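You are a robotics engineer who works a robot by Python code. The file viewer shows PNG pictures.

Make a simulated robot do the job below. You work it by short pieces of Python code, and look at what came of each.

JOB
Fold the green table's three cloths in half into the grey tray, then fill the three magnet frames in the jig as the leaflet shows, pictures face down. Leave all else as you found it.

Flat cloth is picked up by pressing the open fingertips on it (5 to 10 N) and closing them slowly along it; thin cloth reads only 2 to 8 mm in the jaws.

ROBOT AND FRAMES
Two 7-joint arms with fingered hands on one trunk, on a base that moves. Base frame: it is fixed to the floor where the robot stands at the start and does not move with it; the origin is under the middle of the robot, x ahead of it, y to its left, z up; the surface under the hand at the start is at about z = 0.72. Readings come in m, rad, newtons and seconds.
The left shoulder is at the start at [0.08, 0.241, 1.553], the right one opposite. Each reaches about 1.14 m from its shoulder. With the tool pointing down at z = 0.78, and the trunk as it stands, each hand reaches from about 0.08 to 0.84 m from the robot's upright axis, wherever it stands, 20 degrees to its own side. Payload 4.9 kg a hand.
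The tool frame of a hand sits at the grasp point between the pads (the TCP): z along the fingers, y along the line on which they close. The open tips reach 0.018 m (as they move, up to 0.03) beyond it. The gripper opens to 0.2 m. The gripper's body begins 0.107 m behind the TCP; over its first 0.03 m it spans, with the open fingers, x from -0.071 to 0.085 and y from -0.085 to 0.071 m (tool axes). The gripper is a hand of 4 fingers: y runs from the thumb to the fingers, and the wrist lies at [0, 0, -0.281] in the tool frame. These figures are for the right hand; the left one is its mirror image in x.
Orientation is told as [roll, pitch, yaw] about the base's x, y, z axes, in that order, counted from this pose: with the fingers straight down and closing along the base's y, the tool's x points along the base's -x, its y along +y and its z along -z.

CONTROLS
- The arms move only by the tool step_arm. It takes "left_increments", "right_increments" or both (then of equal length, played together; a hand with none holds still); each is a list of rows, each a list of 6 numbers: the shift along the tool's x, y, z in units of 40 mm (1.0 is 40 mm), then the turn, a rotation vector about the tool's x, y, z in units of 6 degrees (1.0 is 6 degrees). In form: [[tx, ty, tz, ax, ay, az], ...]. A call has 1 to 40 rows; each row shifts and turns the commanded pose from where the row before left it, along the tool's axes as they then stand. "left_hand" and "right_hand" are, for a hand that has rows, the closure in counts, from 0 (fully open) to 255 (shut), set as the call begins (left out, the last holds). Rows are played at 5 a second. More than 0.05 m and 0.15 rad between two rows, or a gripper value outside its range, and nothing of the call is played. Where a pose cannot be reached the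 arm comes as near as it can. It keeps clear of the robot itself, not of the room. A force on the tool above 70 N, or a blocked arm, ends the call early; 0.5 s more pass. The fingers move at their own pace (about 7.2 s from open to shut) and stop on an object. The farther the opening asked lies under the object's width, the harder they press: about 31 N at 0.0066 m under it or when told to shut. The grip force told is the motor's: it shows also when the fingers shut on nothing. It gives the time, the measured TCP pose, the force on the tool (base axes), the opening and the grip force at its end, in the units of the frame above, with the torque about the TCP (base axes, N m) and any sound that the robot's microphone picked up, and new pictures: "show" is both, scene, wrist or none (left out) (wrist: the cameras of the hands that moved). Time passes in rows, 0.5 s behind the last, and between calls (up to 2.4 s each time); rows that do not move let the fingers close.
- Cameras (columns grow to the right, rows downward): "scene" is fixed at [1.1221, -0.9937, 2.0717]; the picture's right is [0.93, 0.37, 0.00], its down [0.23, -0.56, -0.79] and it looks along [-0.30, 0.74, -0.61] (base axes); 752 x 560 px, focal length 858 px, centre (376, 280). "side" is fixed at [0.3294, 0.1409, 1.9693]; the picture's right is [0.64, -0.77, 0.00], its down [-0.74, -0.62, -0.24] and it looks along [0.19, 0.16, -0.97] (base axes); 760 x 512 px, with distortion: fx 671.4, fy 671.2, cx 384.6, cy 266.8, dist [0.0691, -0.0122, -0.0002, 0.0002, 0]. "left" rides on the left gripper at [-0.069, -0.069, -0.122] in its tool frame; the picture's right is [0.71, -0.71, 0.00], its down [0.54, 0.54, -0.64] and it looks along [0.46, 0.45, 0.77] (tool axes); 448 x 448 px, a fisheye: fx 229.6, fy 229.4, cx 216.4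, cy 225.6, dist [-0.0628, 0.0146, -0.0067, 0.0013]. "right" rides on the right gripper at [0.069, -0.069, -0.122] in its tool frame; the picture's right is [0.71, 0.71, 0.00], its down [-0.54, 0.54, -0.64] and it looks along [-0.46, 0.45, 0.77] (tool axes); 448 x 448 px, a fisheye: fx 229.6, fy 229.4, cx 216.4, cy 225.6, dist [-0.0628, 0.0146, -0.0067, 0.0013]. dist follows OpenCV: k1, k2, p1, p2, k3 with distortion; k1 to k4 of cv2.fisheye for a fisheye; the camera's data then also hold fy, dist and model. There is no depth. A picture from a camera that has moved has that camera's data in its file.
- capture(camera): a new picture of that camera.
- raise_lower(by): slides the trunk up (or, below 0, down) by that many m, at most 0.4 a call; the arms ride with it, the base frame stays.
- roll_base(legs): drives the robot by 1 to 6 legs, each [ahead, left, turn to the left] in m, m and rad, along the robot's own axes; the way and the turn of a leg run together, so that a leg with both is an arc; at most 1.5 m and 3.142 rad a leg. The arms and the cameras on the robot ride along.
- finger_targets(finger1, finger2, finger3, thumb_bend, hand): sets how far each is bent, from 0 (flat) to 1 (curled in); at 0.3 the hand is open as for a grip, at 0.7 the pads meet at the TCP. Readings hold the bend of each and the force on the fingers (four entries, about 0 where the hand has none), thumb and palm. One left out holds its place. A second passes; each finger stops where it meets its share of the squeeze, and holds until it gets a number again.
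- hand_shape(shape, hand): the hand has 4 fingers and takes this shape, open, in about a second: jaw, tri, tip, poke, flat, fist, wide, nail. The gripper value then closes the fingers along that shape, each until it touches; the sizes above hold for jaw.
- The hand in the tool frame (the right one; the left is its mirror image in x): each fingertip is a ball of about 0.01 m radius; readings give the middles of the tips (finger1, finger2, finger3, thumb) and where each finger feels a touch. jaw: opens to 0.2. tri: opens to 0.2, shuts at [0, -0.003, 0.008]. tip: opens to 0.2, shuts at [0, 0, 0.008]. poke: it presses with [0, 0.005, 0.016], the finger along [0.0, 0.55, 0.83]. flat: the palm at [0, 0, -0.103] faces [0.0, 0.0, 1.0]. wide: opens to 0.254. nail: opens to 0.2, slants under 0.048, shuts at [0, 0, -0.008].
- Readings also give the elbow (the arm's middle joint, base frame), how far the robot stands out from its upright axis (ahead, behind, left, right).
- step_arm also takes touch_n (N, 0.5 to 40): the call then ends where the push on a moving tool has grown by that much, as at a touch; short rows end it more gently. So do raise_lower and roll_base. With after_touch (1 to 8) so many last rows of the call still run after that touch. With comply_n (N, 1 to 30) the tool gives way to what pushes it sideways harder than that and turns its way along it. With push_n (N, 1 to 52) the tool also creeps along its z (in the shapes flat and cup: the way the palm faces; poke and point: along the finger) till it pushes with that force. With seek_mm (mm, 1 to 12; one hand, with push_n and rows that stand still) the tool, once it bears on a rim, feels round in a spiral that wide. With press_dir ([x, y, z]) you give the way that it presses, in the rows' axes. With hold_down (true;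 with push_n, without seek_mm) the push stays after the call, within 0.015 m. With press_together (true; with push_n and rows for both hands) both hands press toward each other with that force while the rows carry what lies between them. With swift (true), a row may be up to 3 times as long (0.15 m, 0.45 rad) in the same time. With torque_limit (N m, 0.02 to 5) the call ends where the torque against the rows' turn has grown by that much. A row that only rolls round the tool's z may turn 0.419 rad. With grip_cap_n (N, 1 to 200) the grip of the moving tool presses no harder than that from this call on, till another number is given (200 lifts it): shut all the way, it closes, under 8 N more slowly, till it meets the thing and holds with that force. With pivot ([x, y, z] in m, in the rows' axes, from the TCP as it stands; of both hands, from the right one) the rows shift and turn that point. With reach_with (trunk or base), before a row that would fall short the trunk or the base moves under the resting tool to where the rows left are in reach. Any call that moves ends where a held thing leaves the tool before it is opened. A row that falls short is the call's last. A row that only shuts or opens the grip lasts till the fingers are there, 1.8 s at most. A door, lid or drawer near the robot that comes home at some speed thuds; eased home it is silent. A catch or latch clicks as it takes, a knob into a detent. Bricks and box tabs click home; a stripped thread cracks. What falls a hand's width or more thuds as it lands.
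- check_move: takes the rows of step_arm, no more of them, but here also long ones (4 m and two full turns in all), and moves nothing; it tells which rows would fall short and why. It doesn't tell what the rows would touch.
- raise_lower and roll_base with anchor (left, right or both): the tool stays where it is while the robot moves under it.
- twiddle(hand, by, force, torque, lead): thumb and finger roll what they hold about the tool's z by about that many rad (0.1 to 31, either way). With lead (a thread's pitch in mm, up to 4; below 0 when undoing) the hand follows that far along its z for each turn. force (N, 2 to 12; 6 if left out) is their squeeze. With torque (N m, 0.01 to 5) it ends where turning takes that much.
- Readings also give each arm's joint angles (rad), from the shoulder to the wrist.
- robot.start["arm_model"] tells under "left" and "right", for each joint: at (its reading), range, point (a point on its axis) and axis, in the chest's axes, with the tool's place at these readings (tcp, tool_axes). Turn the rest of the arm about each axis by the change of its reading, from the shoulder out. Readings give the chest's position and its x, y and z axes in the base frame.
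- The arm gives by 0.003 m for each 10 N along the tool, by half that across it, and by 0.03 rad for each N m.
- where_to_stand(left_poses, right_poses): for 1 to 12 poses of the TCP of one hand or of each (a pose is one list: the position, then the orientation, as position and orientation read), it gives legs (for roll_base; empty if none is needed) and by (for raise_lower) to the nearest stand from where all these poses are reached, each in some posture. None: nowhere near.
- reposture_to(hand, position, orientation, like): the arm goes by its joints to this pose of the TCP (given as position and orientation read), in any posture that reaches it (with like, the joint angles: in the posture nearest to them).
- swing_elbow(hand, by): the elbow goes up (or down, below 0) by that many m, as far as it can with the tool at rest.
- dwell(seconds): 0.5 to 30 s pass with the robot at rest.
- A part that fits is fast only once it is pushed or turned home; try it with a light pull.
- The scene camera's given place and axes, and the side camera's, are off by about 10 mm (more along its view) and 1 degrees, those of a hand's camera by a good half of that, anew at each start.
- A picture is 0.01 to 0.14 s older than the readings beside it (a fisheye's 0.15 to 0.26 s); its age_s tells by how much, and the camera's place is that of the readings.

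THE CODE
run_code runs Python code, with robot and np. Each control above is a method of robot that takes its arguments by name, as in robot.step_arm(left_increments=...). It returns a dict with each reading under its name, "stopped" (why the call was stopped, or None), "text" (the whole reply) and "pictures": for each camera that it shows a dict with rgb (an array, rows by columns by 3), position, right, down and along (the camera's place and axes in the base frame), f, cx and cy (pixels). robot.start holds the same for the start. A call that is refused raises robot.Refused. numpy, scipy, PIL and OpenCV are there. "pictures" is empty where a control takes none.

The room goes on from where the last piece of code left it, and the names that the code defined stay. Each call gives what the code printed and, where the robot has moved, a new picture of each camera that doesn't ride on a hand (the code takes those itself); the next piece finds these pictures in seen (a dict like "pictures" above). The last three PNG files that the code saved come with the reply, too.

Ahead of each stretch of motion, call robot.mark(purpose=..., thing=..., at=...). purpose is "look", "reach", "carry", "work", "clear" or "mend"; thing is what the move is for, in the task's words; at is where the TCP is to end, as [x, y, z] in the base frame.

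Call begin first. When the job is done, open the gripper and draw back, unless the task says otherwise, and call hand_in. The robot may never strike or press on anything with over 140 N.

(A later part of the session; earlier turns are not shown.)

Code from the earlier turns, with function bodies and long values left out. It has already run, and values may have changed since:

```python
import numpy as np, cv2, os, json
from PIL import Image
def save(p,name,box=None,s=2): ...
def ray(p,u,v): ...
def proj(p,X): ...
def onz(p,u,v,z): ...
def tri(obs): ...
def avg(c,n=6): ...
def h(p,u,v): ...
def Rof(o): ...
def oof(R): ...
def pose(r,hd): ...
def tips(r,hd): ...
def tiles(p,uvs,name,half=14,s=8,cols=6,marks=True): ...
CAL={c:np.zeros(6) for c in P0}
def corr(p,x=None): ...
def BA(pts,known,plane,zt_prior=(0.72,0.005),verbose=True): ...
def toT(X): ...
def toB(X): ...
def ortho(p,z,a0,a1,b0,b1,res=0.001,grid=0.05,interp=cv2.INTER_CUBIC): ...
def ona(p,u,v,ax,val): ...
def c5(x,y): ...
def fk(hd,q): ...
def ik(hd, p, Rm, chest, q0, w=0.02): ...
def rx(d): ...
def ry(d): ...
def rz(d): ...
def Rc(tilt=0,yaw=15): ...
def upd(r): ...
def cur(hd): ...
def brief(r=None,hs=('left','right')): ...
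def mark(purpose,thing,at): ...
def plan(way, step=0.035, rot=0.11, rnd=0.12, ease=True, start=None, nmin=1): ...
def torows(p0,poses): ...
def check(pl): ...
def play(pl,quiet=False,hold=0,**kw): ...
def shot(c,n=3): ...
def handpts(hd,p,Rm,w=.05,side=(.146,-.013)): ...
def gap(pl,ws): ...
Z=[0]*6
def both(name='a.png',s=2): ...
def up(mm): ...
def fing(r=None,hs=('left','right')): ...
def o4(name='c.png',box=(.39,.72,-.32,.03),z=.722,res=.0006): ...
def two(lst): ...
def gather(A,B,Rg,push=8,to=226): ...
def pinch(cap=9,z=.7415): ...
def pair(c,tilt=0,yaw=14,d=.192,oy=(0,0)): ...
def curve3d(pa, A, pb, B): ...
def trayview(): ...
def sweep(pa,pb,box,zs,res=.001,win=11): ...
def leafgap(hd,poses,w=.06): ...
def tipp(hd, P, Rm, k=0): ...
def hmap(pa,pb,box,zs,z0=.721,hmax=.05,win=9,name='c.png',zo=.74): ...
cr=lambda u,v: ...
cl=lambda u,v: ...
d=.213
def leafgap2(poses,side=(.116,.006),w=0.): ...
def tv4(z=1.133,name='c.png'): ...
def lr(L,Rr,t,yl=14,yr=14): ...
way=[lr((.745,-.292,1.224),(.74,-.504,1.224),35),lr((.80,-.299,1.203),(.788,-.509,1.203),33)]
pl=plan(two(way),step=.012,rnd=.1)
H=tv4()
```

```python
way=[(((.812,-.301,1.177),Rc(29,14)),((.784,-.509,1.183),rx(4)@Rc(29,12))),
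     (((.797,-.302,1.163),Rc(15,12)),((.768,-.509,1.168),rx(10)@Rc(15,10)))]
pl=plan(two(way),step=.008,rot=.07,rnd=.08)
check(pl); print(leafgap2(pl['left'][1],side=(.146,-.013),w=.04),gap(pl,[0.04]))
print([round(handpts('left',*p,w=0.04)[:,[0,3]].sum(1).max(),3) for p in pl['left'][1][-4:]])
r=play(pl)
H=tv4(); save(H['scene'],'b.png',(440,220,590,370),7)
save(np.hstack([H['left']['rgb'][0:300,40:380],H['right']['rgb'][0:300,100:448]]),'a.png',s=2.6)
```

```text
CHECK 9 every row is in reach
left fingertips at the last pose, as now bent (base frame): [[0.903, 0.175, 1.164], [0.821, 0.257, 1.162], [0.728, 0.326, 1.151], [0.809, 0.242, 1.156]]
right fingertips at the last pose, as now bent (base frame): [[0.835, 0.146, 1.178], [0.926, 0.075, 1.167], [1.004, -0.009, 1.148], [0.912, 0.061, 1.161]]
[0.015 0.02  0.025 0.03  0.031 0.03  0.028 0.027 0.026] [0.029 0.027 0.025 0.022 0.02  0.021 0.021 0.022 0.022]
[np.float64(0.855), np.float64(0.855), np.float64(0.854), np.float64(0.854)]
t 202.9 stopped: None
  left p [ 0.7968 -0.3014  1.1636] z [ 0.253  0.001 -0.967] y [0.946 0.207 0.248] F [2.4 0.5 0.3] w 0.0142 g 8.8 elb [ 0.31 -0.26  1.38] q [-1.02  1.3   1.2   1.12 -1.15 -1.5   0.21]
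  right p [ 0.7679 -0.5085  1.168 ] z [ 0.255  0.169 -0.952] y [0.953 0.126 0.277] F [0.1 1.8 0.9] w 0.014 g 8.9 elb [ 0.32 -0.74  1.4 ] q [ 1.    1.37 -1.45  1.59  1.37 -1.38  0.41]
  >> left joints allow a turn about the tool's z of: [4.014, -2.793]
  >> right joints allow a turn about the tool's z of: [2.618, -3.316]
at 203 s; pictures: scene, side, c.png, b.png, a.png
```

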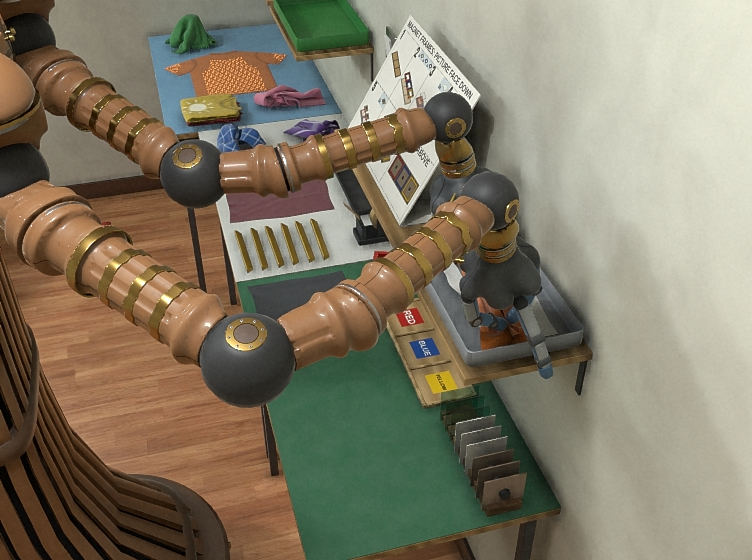

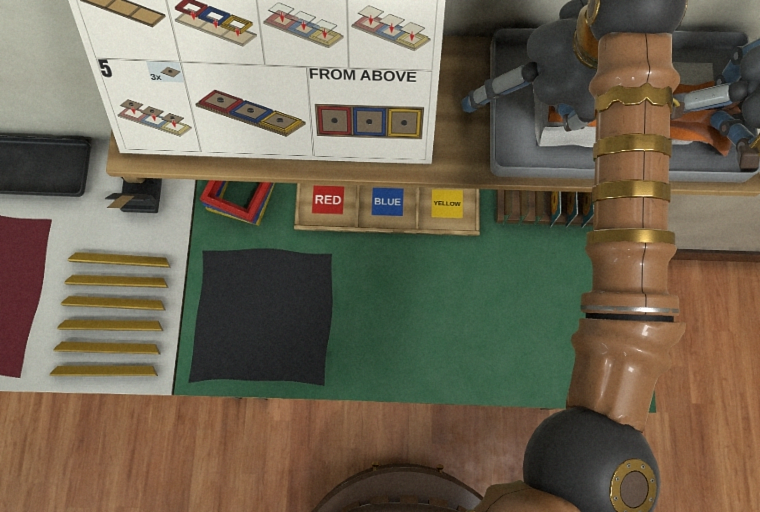

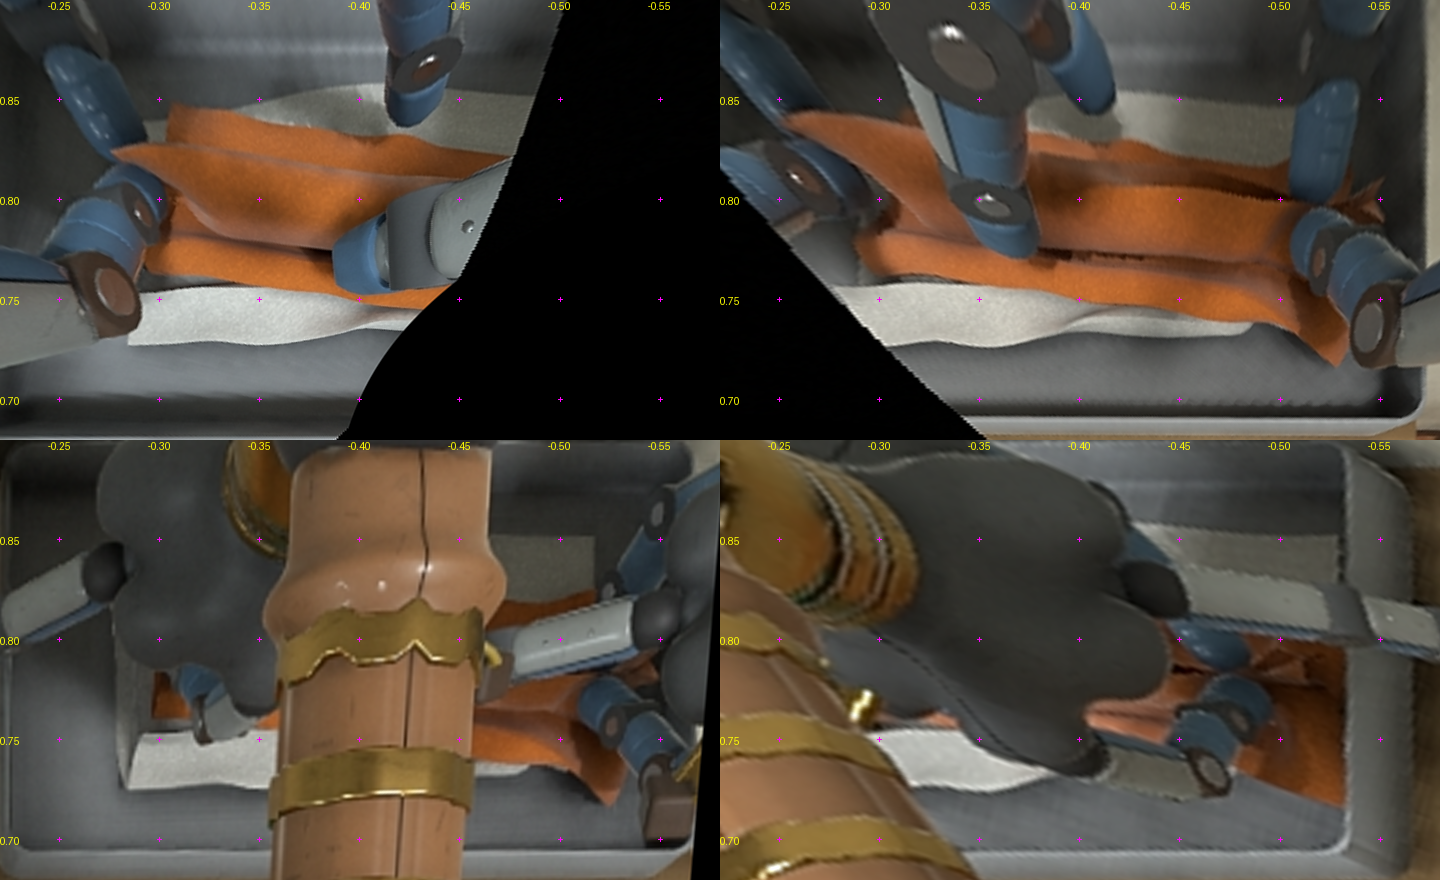

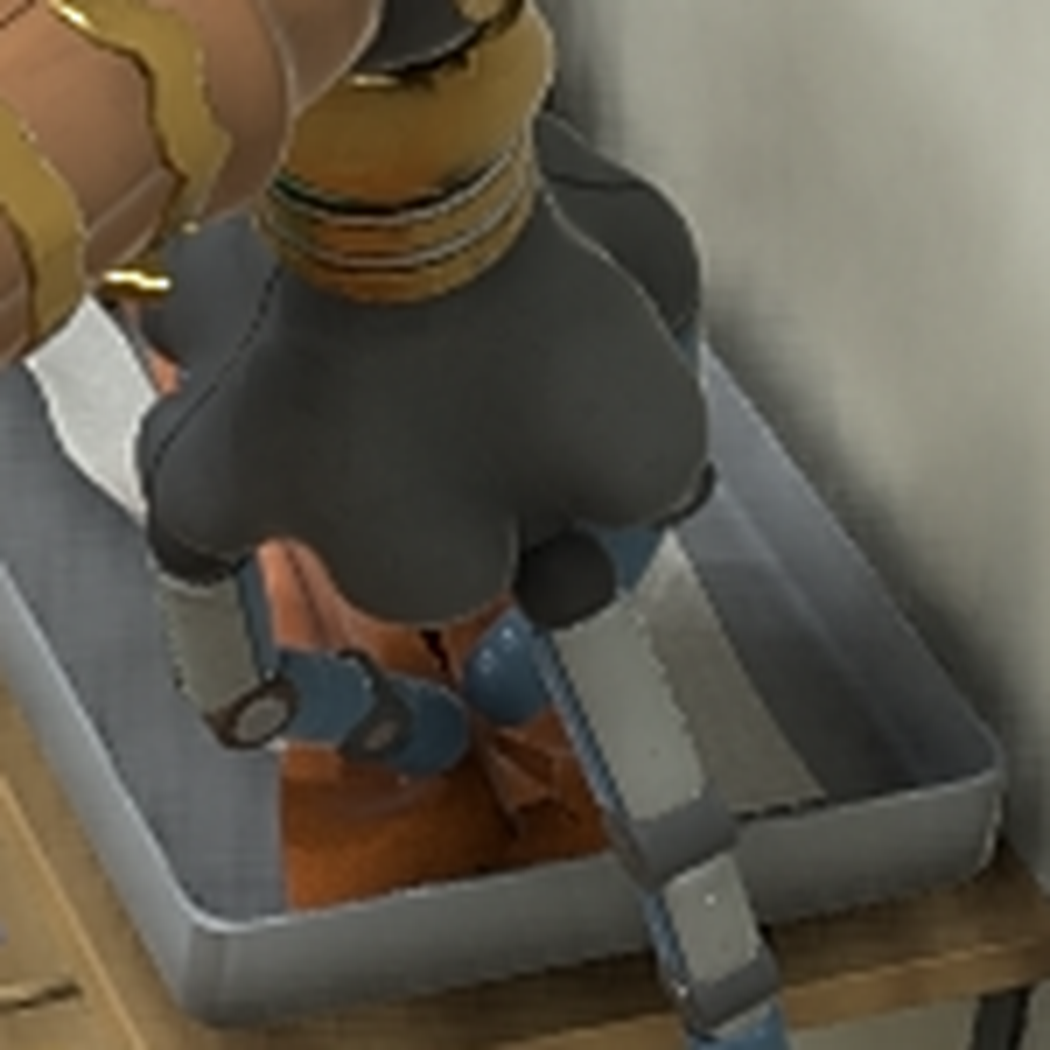

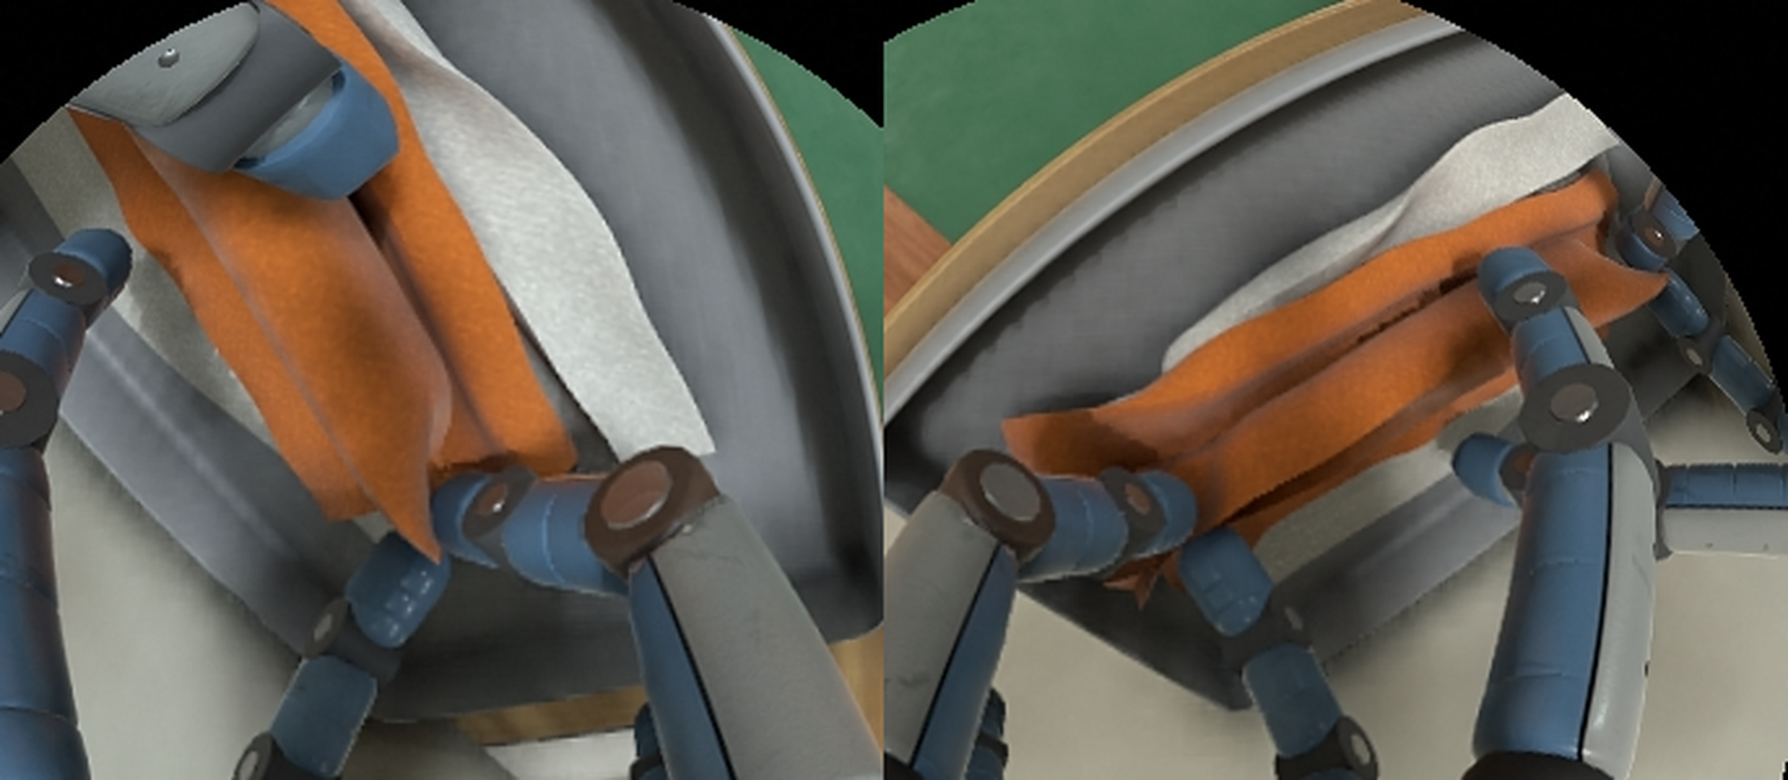

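```python
H={c:shot(c,20) for c in CAL}; C={c:corr(H[c]) for c in H}
def enh(im,k=3):
    f=im.astype(np.float32); b=cv2.GaussianBlur(f,(0,0),14); return np.clip(b+(f-b)*k,0,255).astype(np.uint8)
i1=ortho(H['left'],1.135,.72,.87,-.46,-.27,.00022,grid=.02); i2=ortho(H['right'],1.135,.72,.87,-.56,-.37,.00022,grid=.02)
Image.fromarray(np.vstack([np.hstack([i1,i2]),np.hstack([enh(i1),enh(i2)])])).save('c.png')
```

```text
at 203 s; pictures: c.png
```

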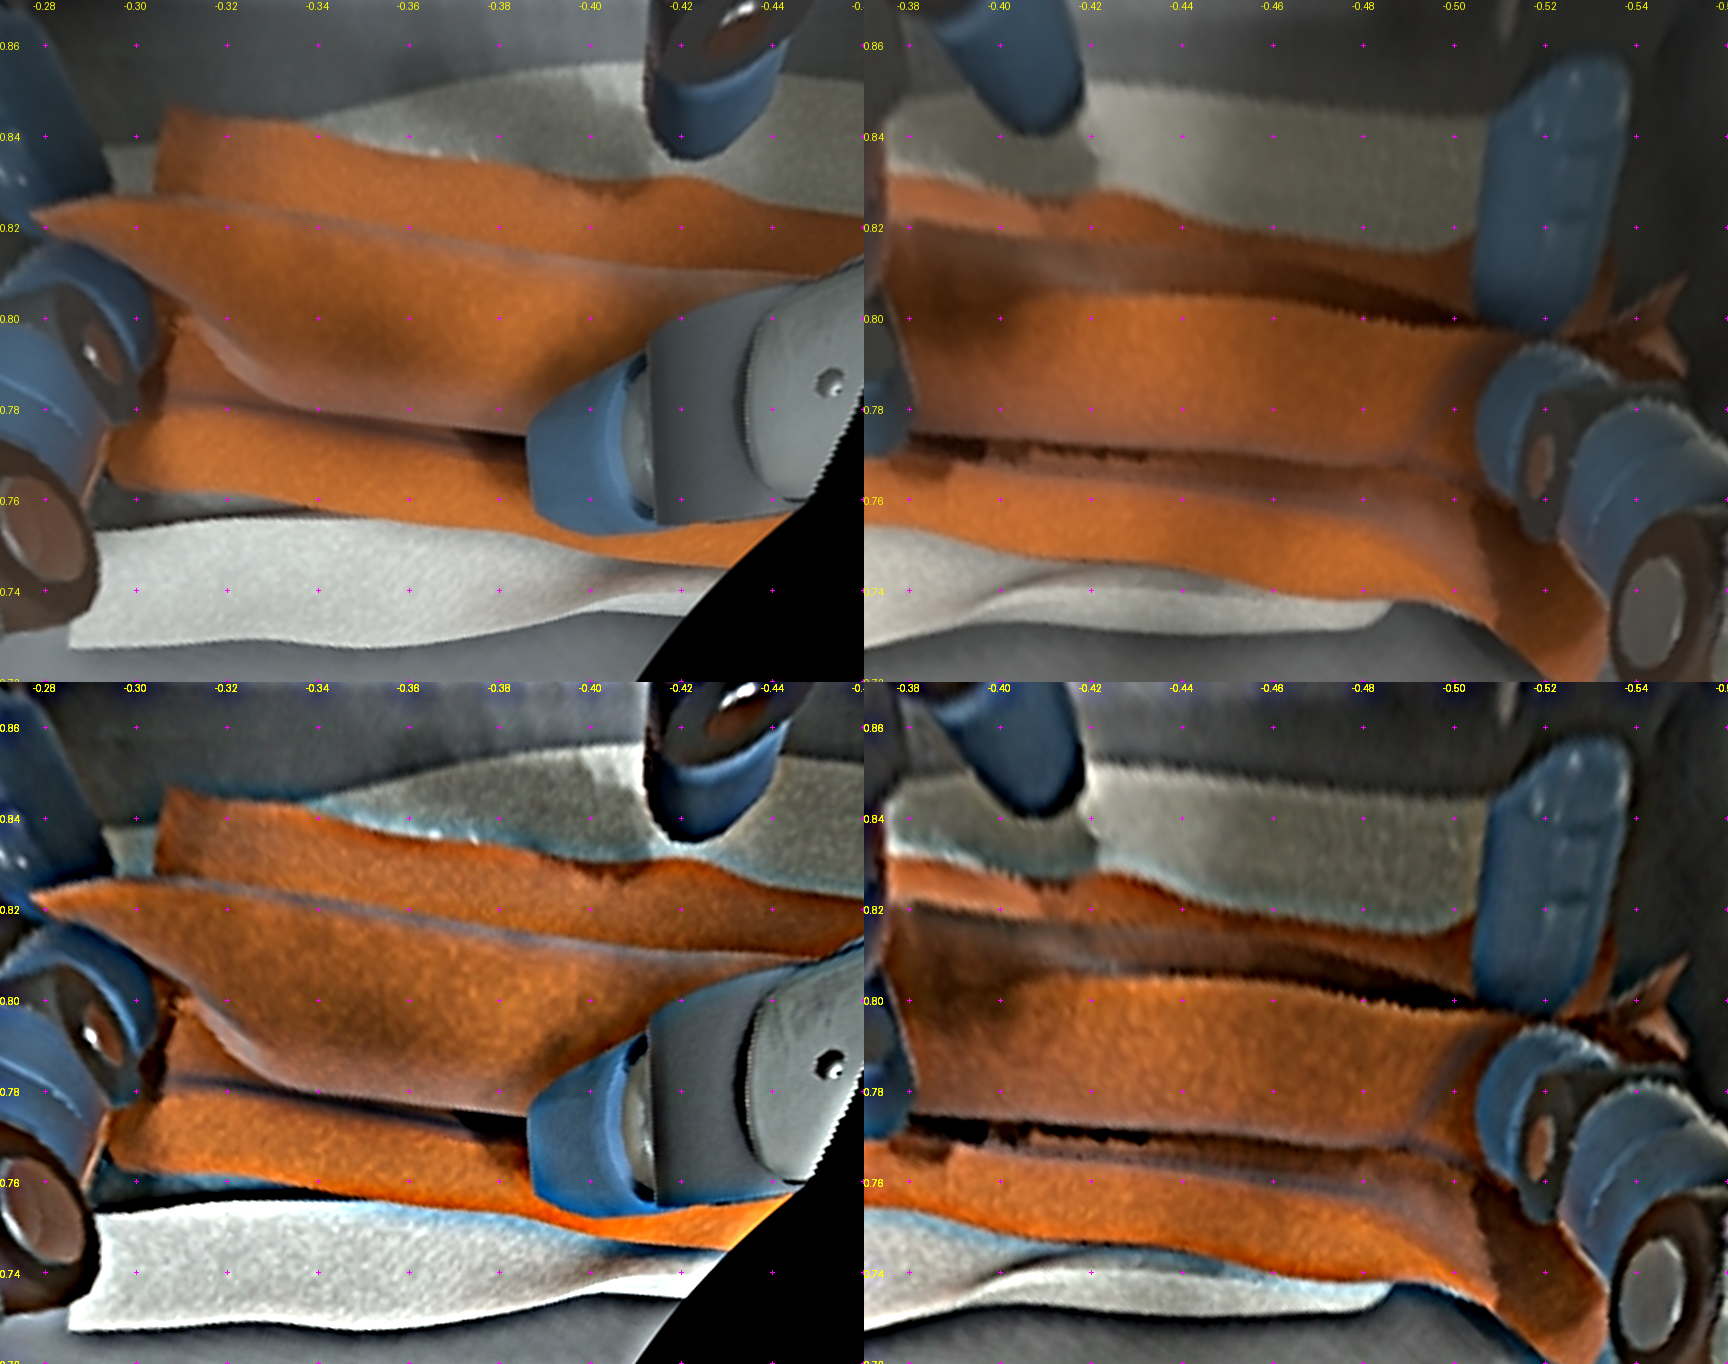

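```python
d=.211
way=[pair((.797,-.404,1.215),30,14,d),pair((.81,-.404,1.29),38,14,d),pair((.81,-.402,1.365),42,14,d),pair((.60,-.395,1.365),40,14,d),pair((.50,-.39,1.15),25,14,d),pair((.43,-.39,.95),12,14,d)]
pl=plan(two(way),step=[.012,.016,.02,.04,.04,.04],rnd=.12)
check(pl); print(leafgap2(pl['left'][1]).min(),gap(pl,[0.]).min())
mark('mend','orange cloth',(.60,-.39,.775))
if len(pl['left'][0])<=40:
    r=play(pl)
    H=both(); S=shot('scene',8); save(S,'b.png',(250,220,600,520),4)
```

```text
CHECK 32 every row is in reach
left fingertips at the last pose, as now bent (base frame): [[0.606, -0.032, 0.949], [0.521, 0.046, 0.947], [0.425, 0.112, 0.937], [0.509, 0.031, 0.942]]
right fingertips at the last pose, as now bent (base frame): [[0.555, -0.056, 0.938], [0.651, -0.12, 0.948], [0.735, -0.2, 0.949], [0.638, -0.136, 0.942]]
0.032 0.024
t 209.9 stopped: None
  left p [ 0.4308 -0.2839  0.9487] z [ 0.217  0.005 -0.976] y [0.946 0.247 0.211] F [ 1.5 -0.2  1.4] w 0.0142 g 9.0 elb [ 0.04 -0.08  1.07] q [-1.87  0.37  1.22  1.94 -0.5  -1.85  0.7 ]
  right p [ 0.43   -0.4959  0.9495] z [ 0.215  0.002 -0.977] y [0.947 0.245 0.209] F [-0.1  1.5  2.8] w 0.014 g 9.1 elb [ 0.09 -0.8   1.3 ] q [ 1.54  1.2  -2.13  2.31  0.74 -1.32  0.7 ]
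  >> left joints allow a turn about the tool's z of: [4.014, -2.269]
  >> right joints allow a turn about the tool's z of: [2.793, -4.363]
at 212 s; pictures: scene, side, a.png, b.png
```

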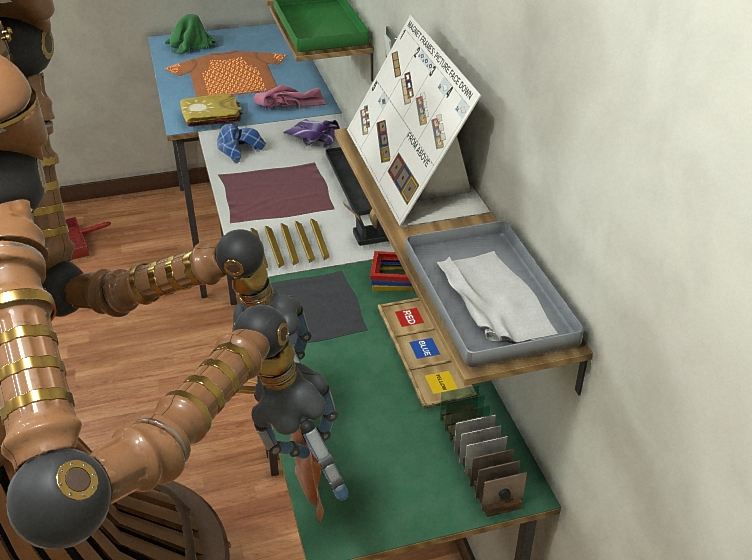

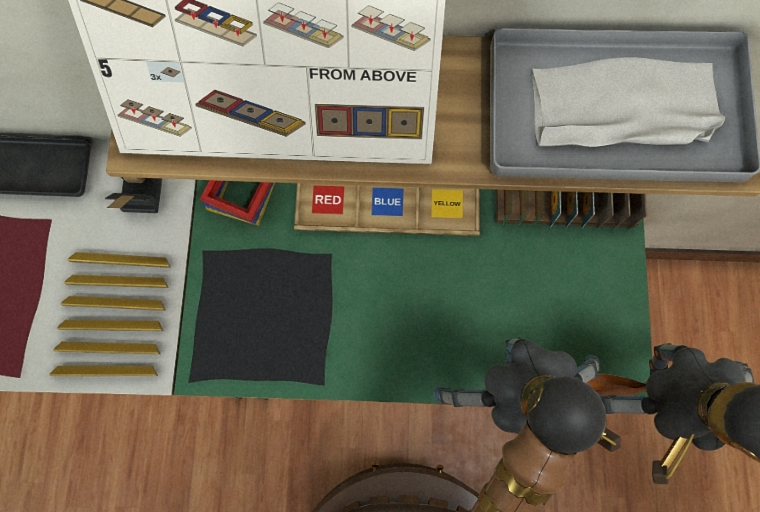

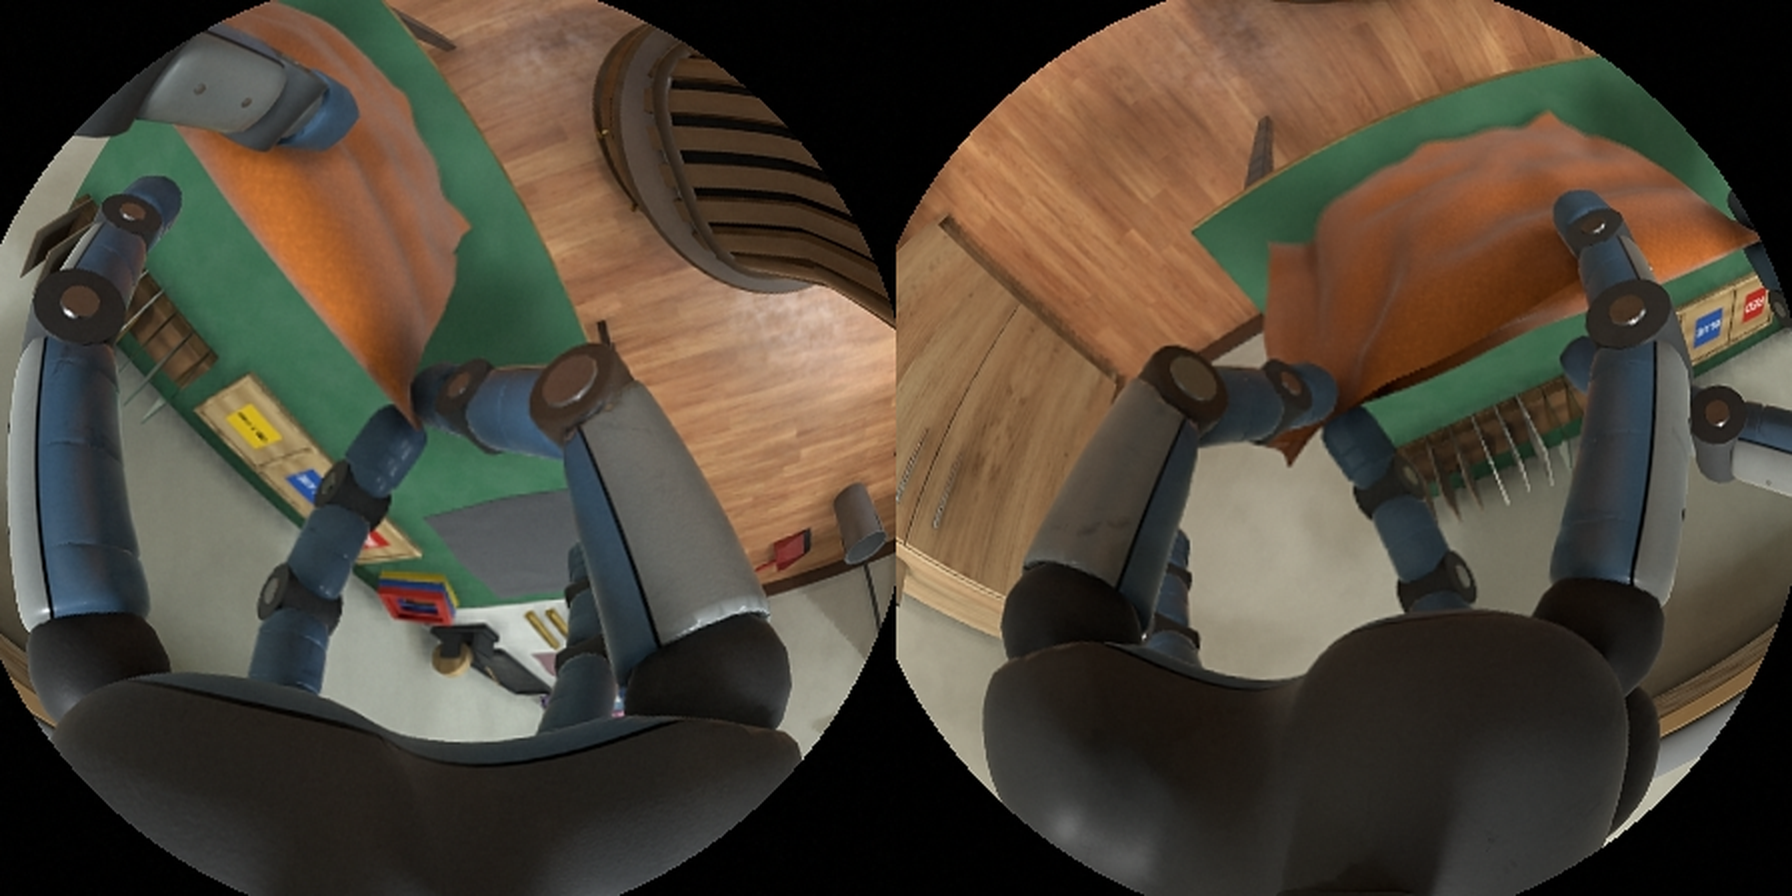

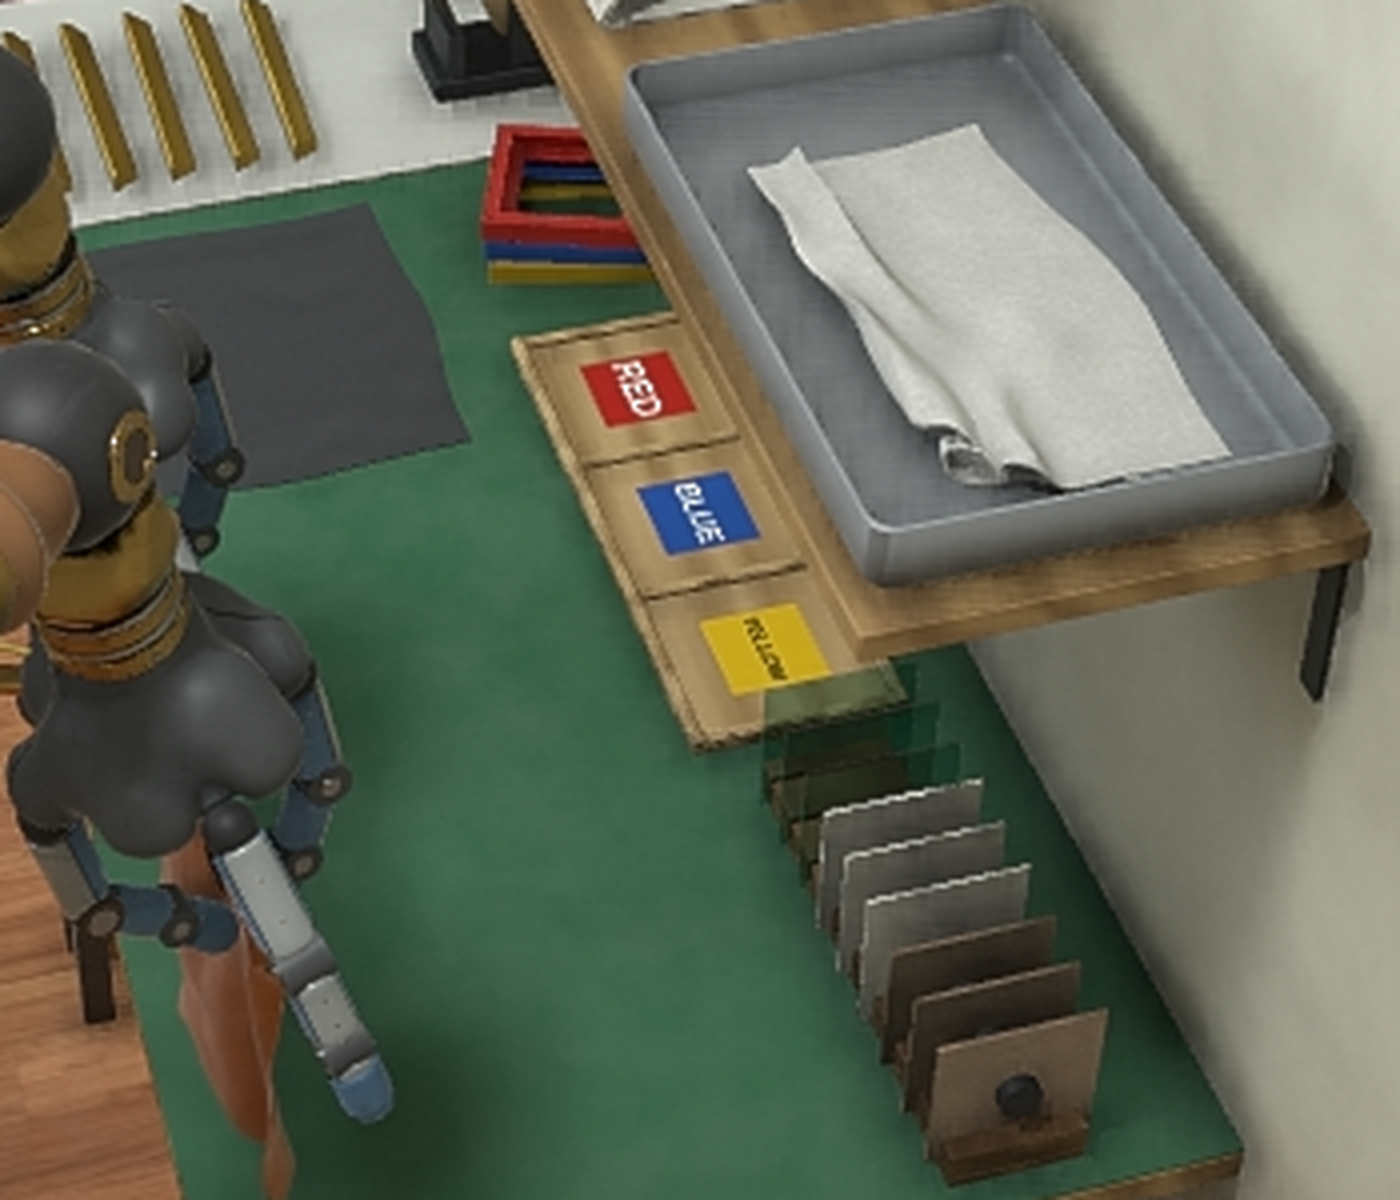

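```python
way=[pair((.405,-.39,.915),10,14,d),pair((.43,-.39,.893),10,14,d),pair((.50,-.39,.845),14,14,d),pair((.57,-.39,.803),20,14,d),pair((.612,-.39,.785),24,14,d)]
pl=plan(two(way),step=[.018,.014,.018,.018,.014],rnd=.1)
check(pl)
r=play(pl)
H=o4('c.png',box=(.39,.72,-.58,-.22),z=.723,res=.0006)
save(H['scene'],'b.png',(300,390,440,550),7)
save(np.hstack([H['left']['rgb'][0:300,40:380],H['right']['rgb'][0:300,100:448]]),'a.png',s=2.6)
```

```text
CHECK 19 every row is in reach
left fingertips at the last pose, as now bent (base frame): [[0.749, 0.075, 0.79], [0.665, 0.155, 0.784], [0.572, 0.222, 0.767], [0.654, 0.14, 0.775]]
right fingertips at the last pose, as now bent (base frame): [[0.701, 0.057, 0.768], [0.794, -0.009, 0.784], [0.878, -0.09, 0.79], [0.783, -0.024, 0.775]]
t 215.8 stopped: None
  left p [ 0.6104 -0.2862  0.7837] z [ 0.4   -0.006 -0.916] y [0.89  0.239 0.387] F [0.1 0.  1.9] w 0.0142 g 8.9 elb [ 0.13 -0.09  1.08] q [-1.31  0.39  0.89  1.33 -0.48 -1.21  0.74]
  right p [ 0.6115 -0.4956  0.7836] z [ 0.398 -0.002 -0.917] y [0.891 0.241 0.386] F [-0.8  1.5  0.9] w 0.014 g 9.1 elb [ 0.18 -0.71  1.2 ] q [ 1.28  0.93 -2.07  1.68  0.51 -0.95  0.59]
  >> left joints allow a turn about the tool's z of: [4.014, -3.491]
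  >> right joints allow a turn about the tool's z of: [3.316, -4.538]
at 216 s; pictures: scene, side, c.png, b.png, a.png
```

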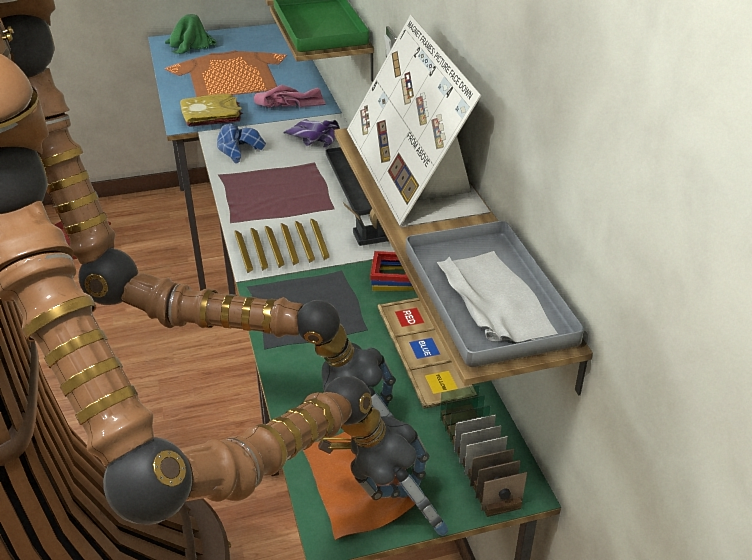

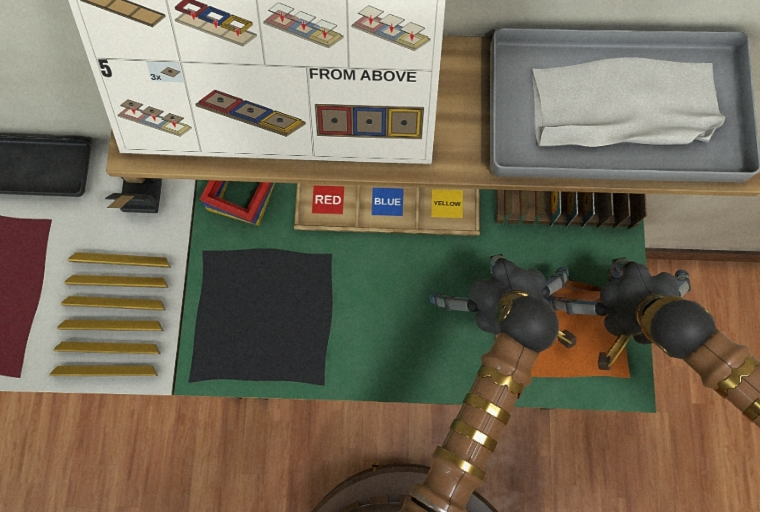

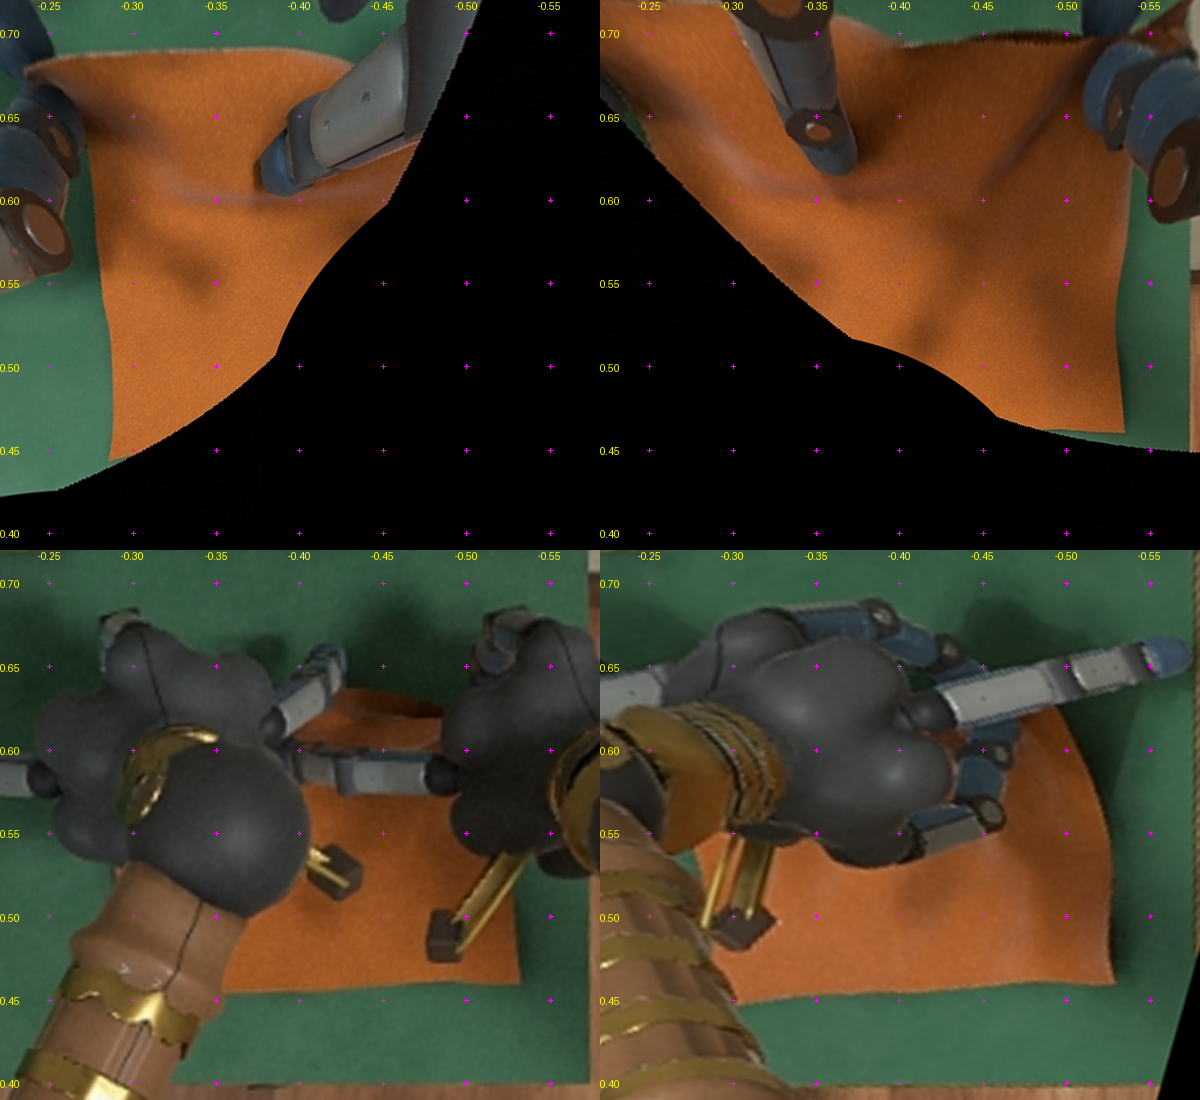

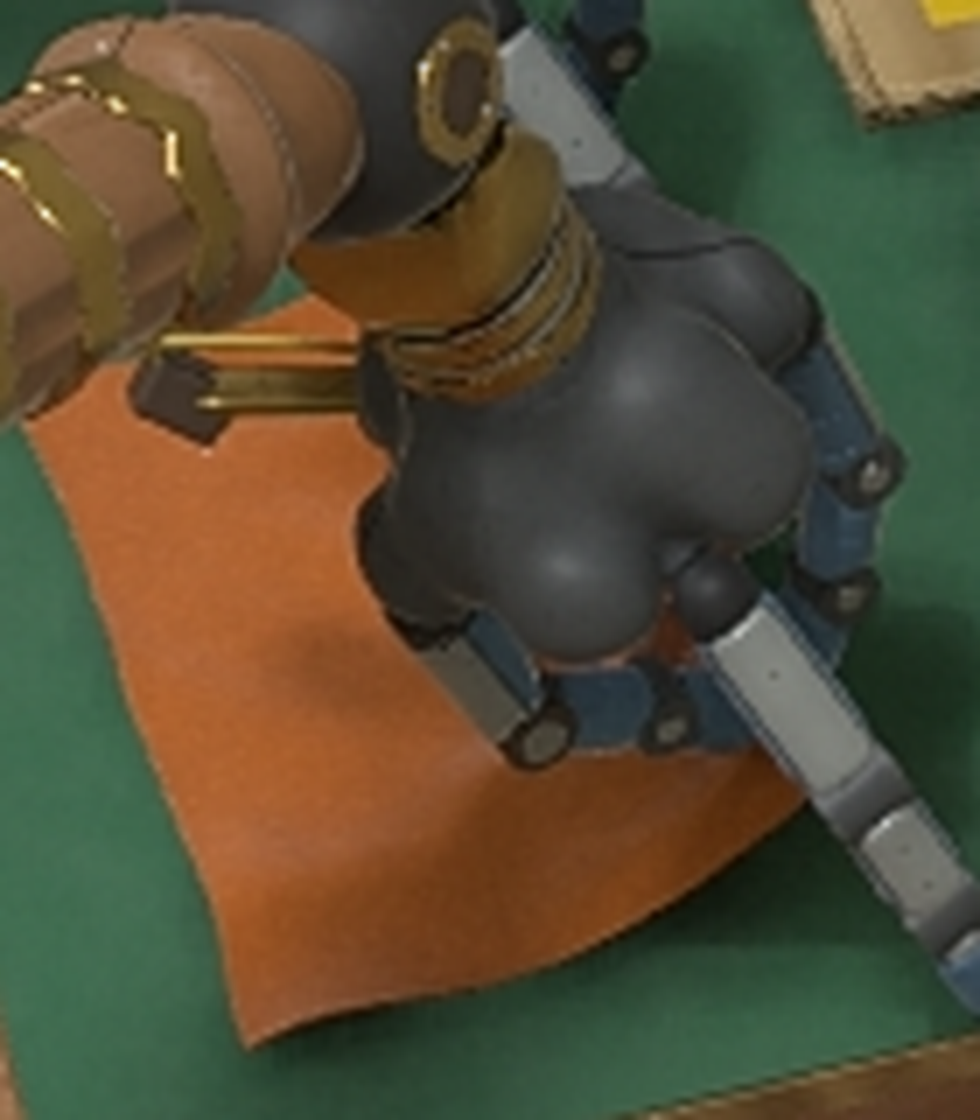

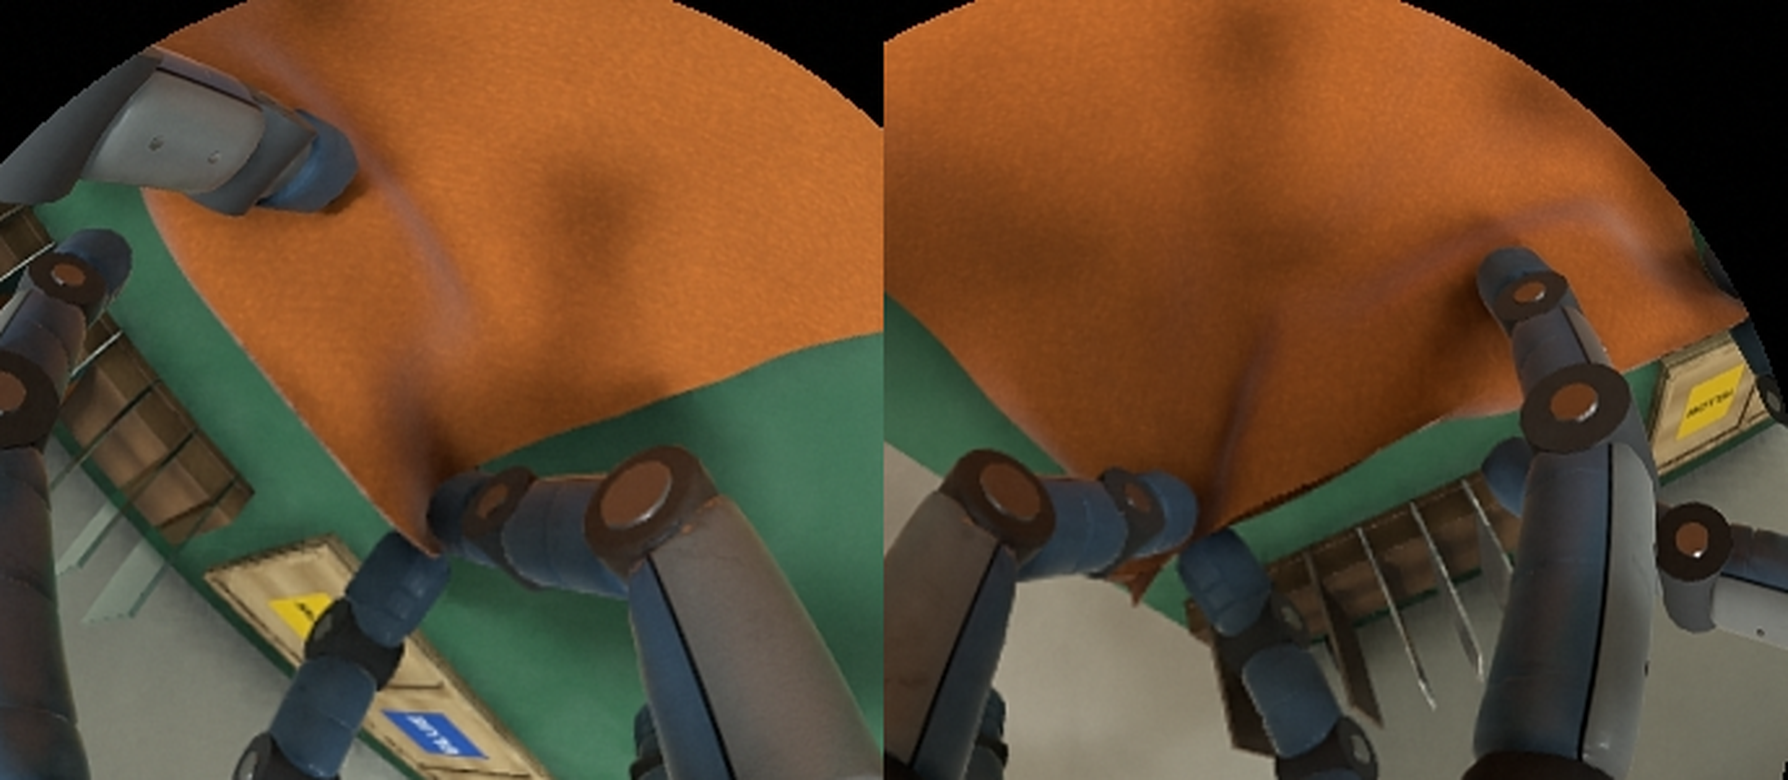

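```python
way=[pair((.615,-.39,.772),22,14,d),pair((.602,-.39,.758),14,14,d),pair((.583,-.39,.748),5,14,d)]
pl=plan(two(way),step=.008,rot=.07,rnd=.08)
r=play(pl,quiet=True)
r=upd(robot.step_arm(left_increments=[Z]*4,right_increments=[Z]*4,left_hand=195,right_hand=195)); brief()
pl=plan(two([pair((.587,-.39,.80),0,14,d)]),step=.014)
r=play(pl)
H=o4('c.png',box=(.39,.72,-.58,-.22),z=.723,res=.0006)
save(H['scene'],'b.png',(300,390,440,550),7)
save(np.hstack([H['left']['rgb'][0:300,40:380],H['right']['rgb'][0:300,100:448]]),'a.png',s=2.6)
```

```text
t 219.8 stopped: None
  left p [ 0.5841 -0.2847  0.7481] z [ 0.084  0.003 -0.996] y [0.967 0.241 0.082] F [ 1.4 -0.5  1.2] w 0.0475 g 0.0 elb [ 0.18 -0.12  1.11] q [-1.15  0.54  0.91  1.1  -0.45 -1.38  0.61]
  right p [ 0.584  -0.4953  0.7485] z [ 0.094 -0.001 -0.996] y [0.967 0.237 0.091] F [1.2 1.  1.2] w 0.0472 g 0.1 elb [ 0.24 -0.69  1.22] q [ 1.1   0.97 -2.01  1.5   0.87 -1.09  0.45]
  >> left joints allow a turn about the tool's z of: [3.84, -2.618]
  >> right joints allow a turn about the tool's z of: [3.142, -3.84]
t 221.5 stopped: None
  left p [ 0.5868 -0.2843  0.7996] z [ 0.004 -0.004 -1.   ] y [0.971 0.24  0.003] F [ 1.3 -1.  -0.7] w 0.0475 g 0.1 elb [ 0.2  -0.13  1.12] q [-1.12  0.58  0.91  1.18 -0.44 -1.55  0.56]
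  right p [ 0.5868 -0.4957  0.7998] z [ 0.003  0.006 -1.   ] y [0.97  0.243 0.004] F [-0.2  0.8 -0.5] w 0.0472 g 0.0 elb [ 0.26 -0.7   1.25] q [ 1.07  1.04 -1.96  1.54  1.01 -1.22  0.43]
  >> left joints allow a turn about the tool's z of: [3.84, -2.793]
  >> right joints allow a turn about the tool's z of: [3.142, -3.665]
at 221 s; pictures: scene, side, c.png, b.png, a.png
```

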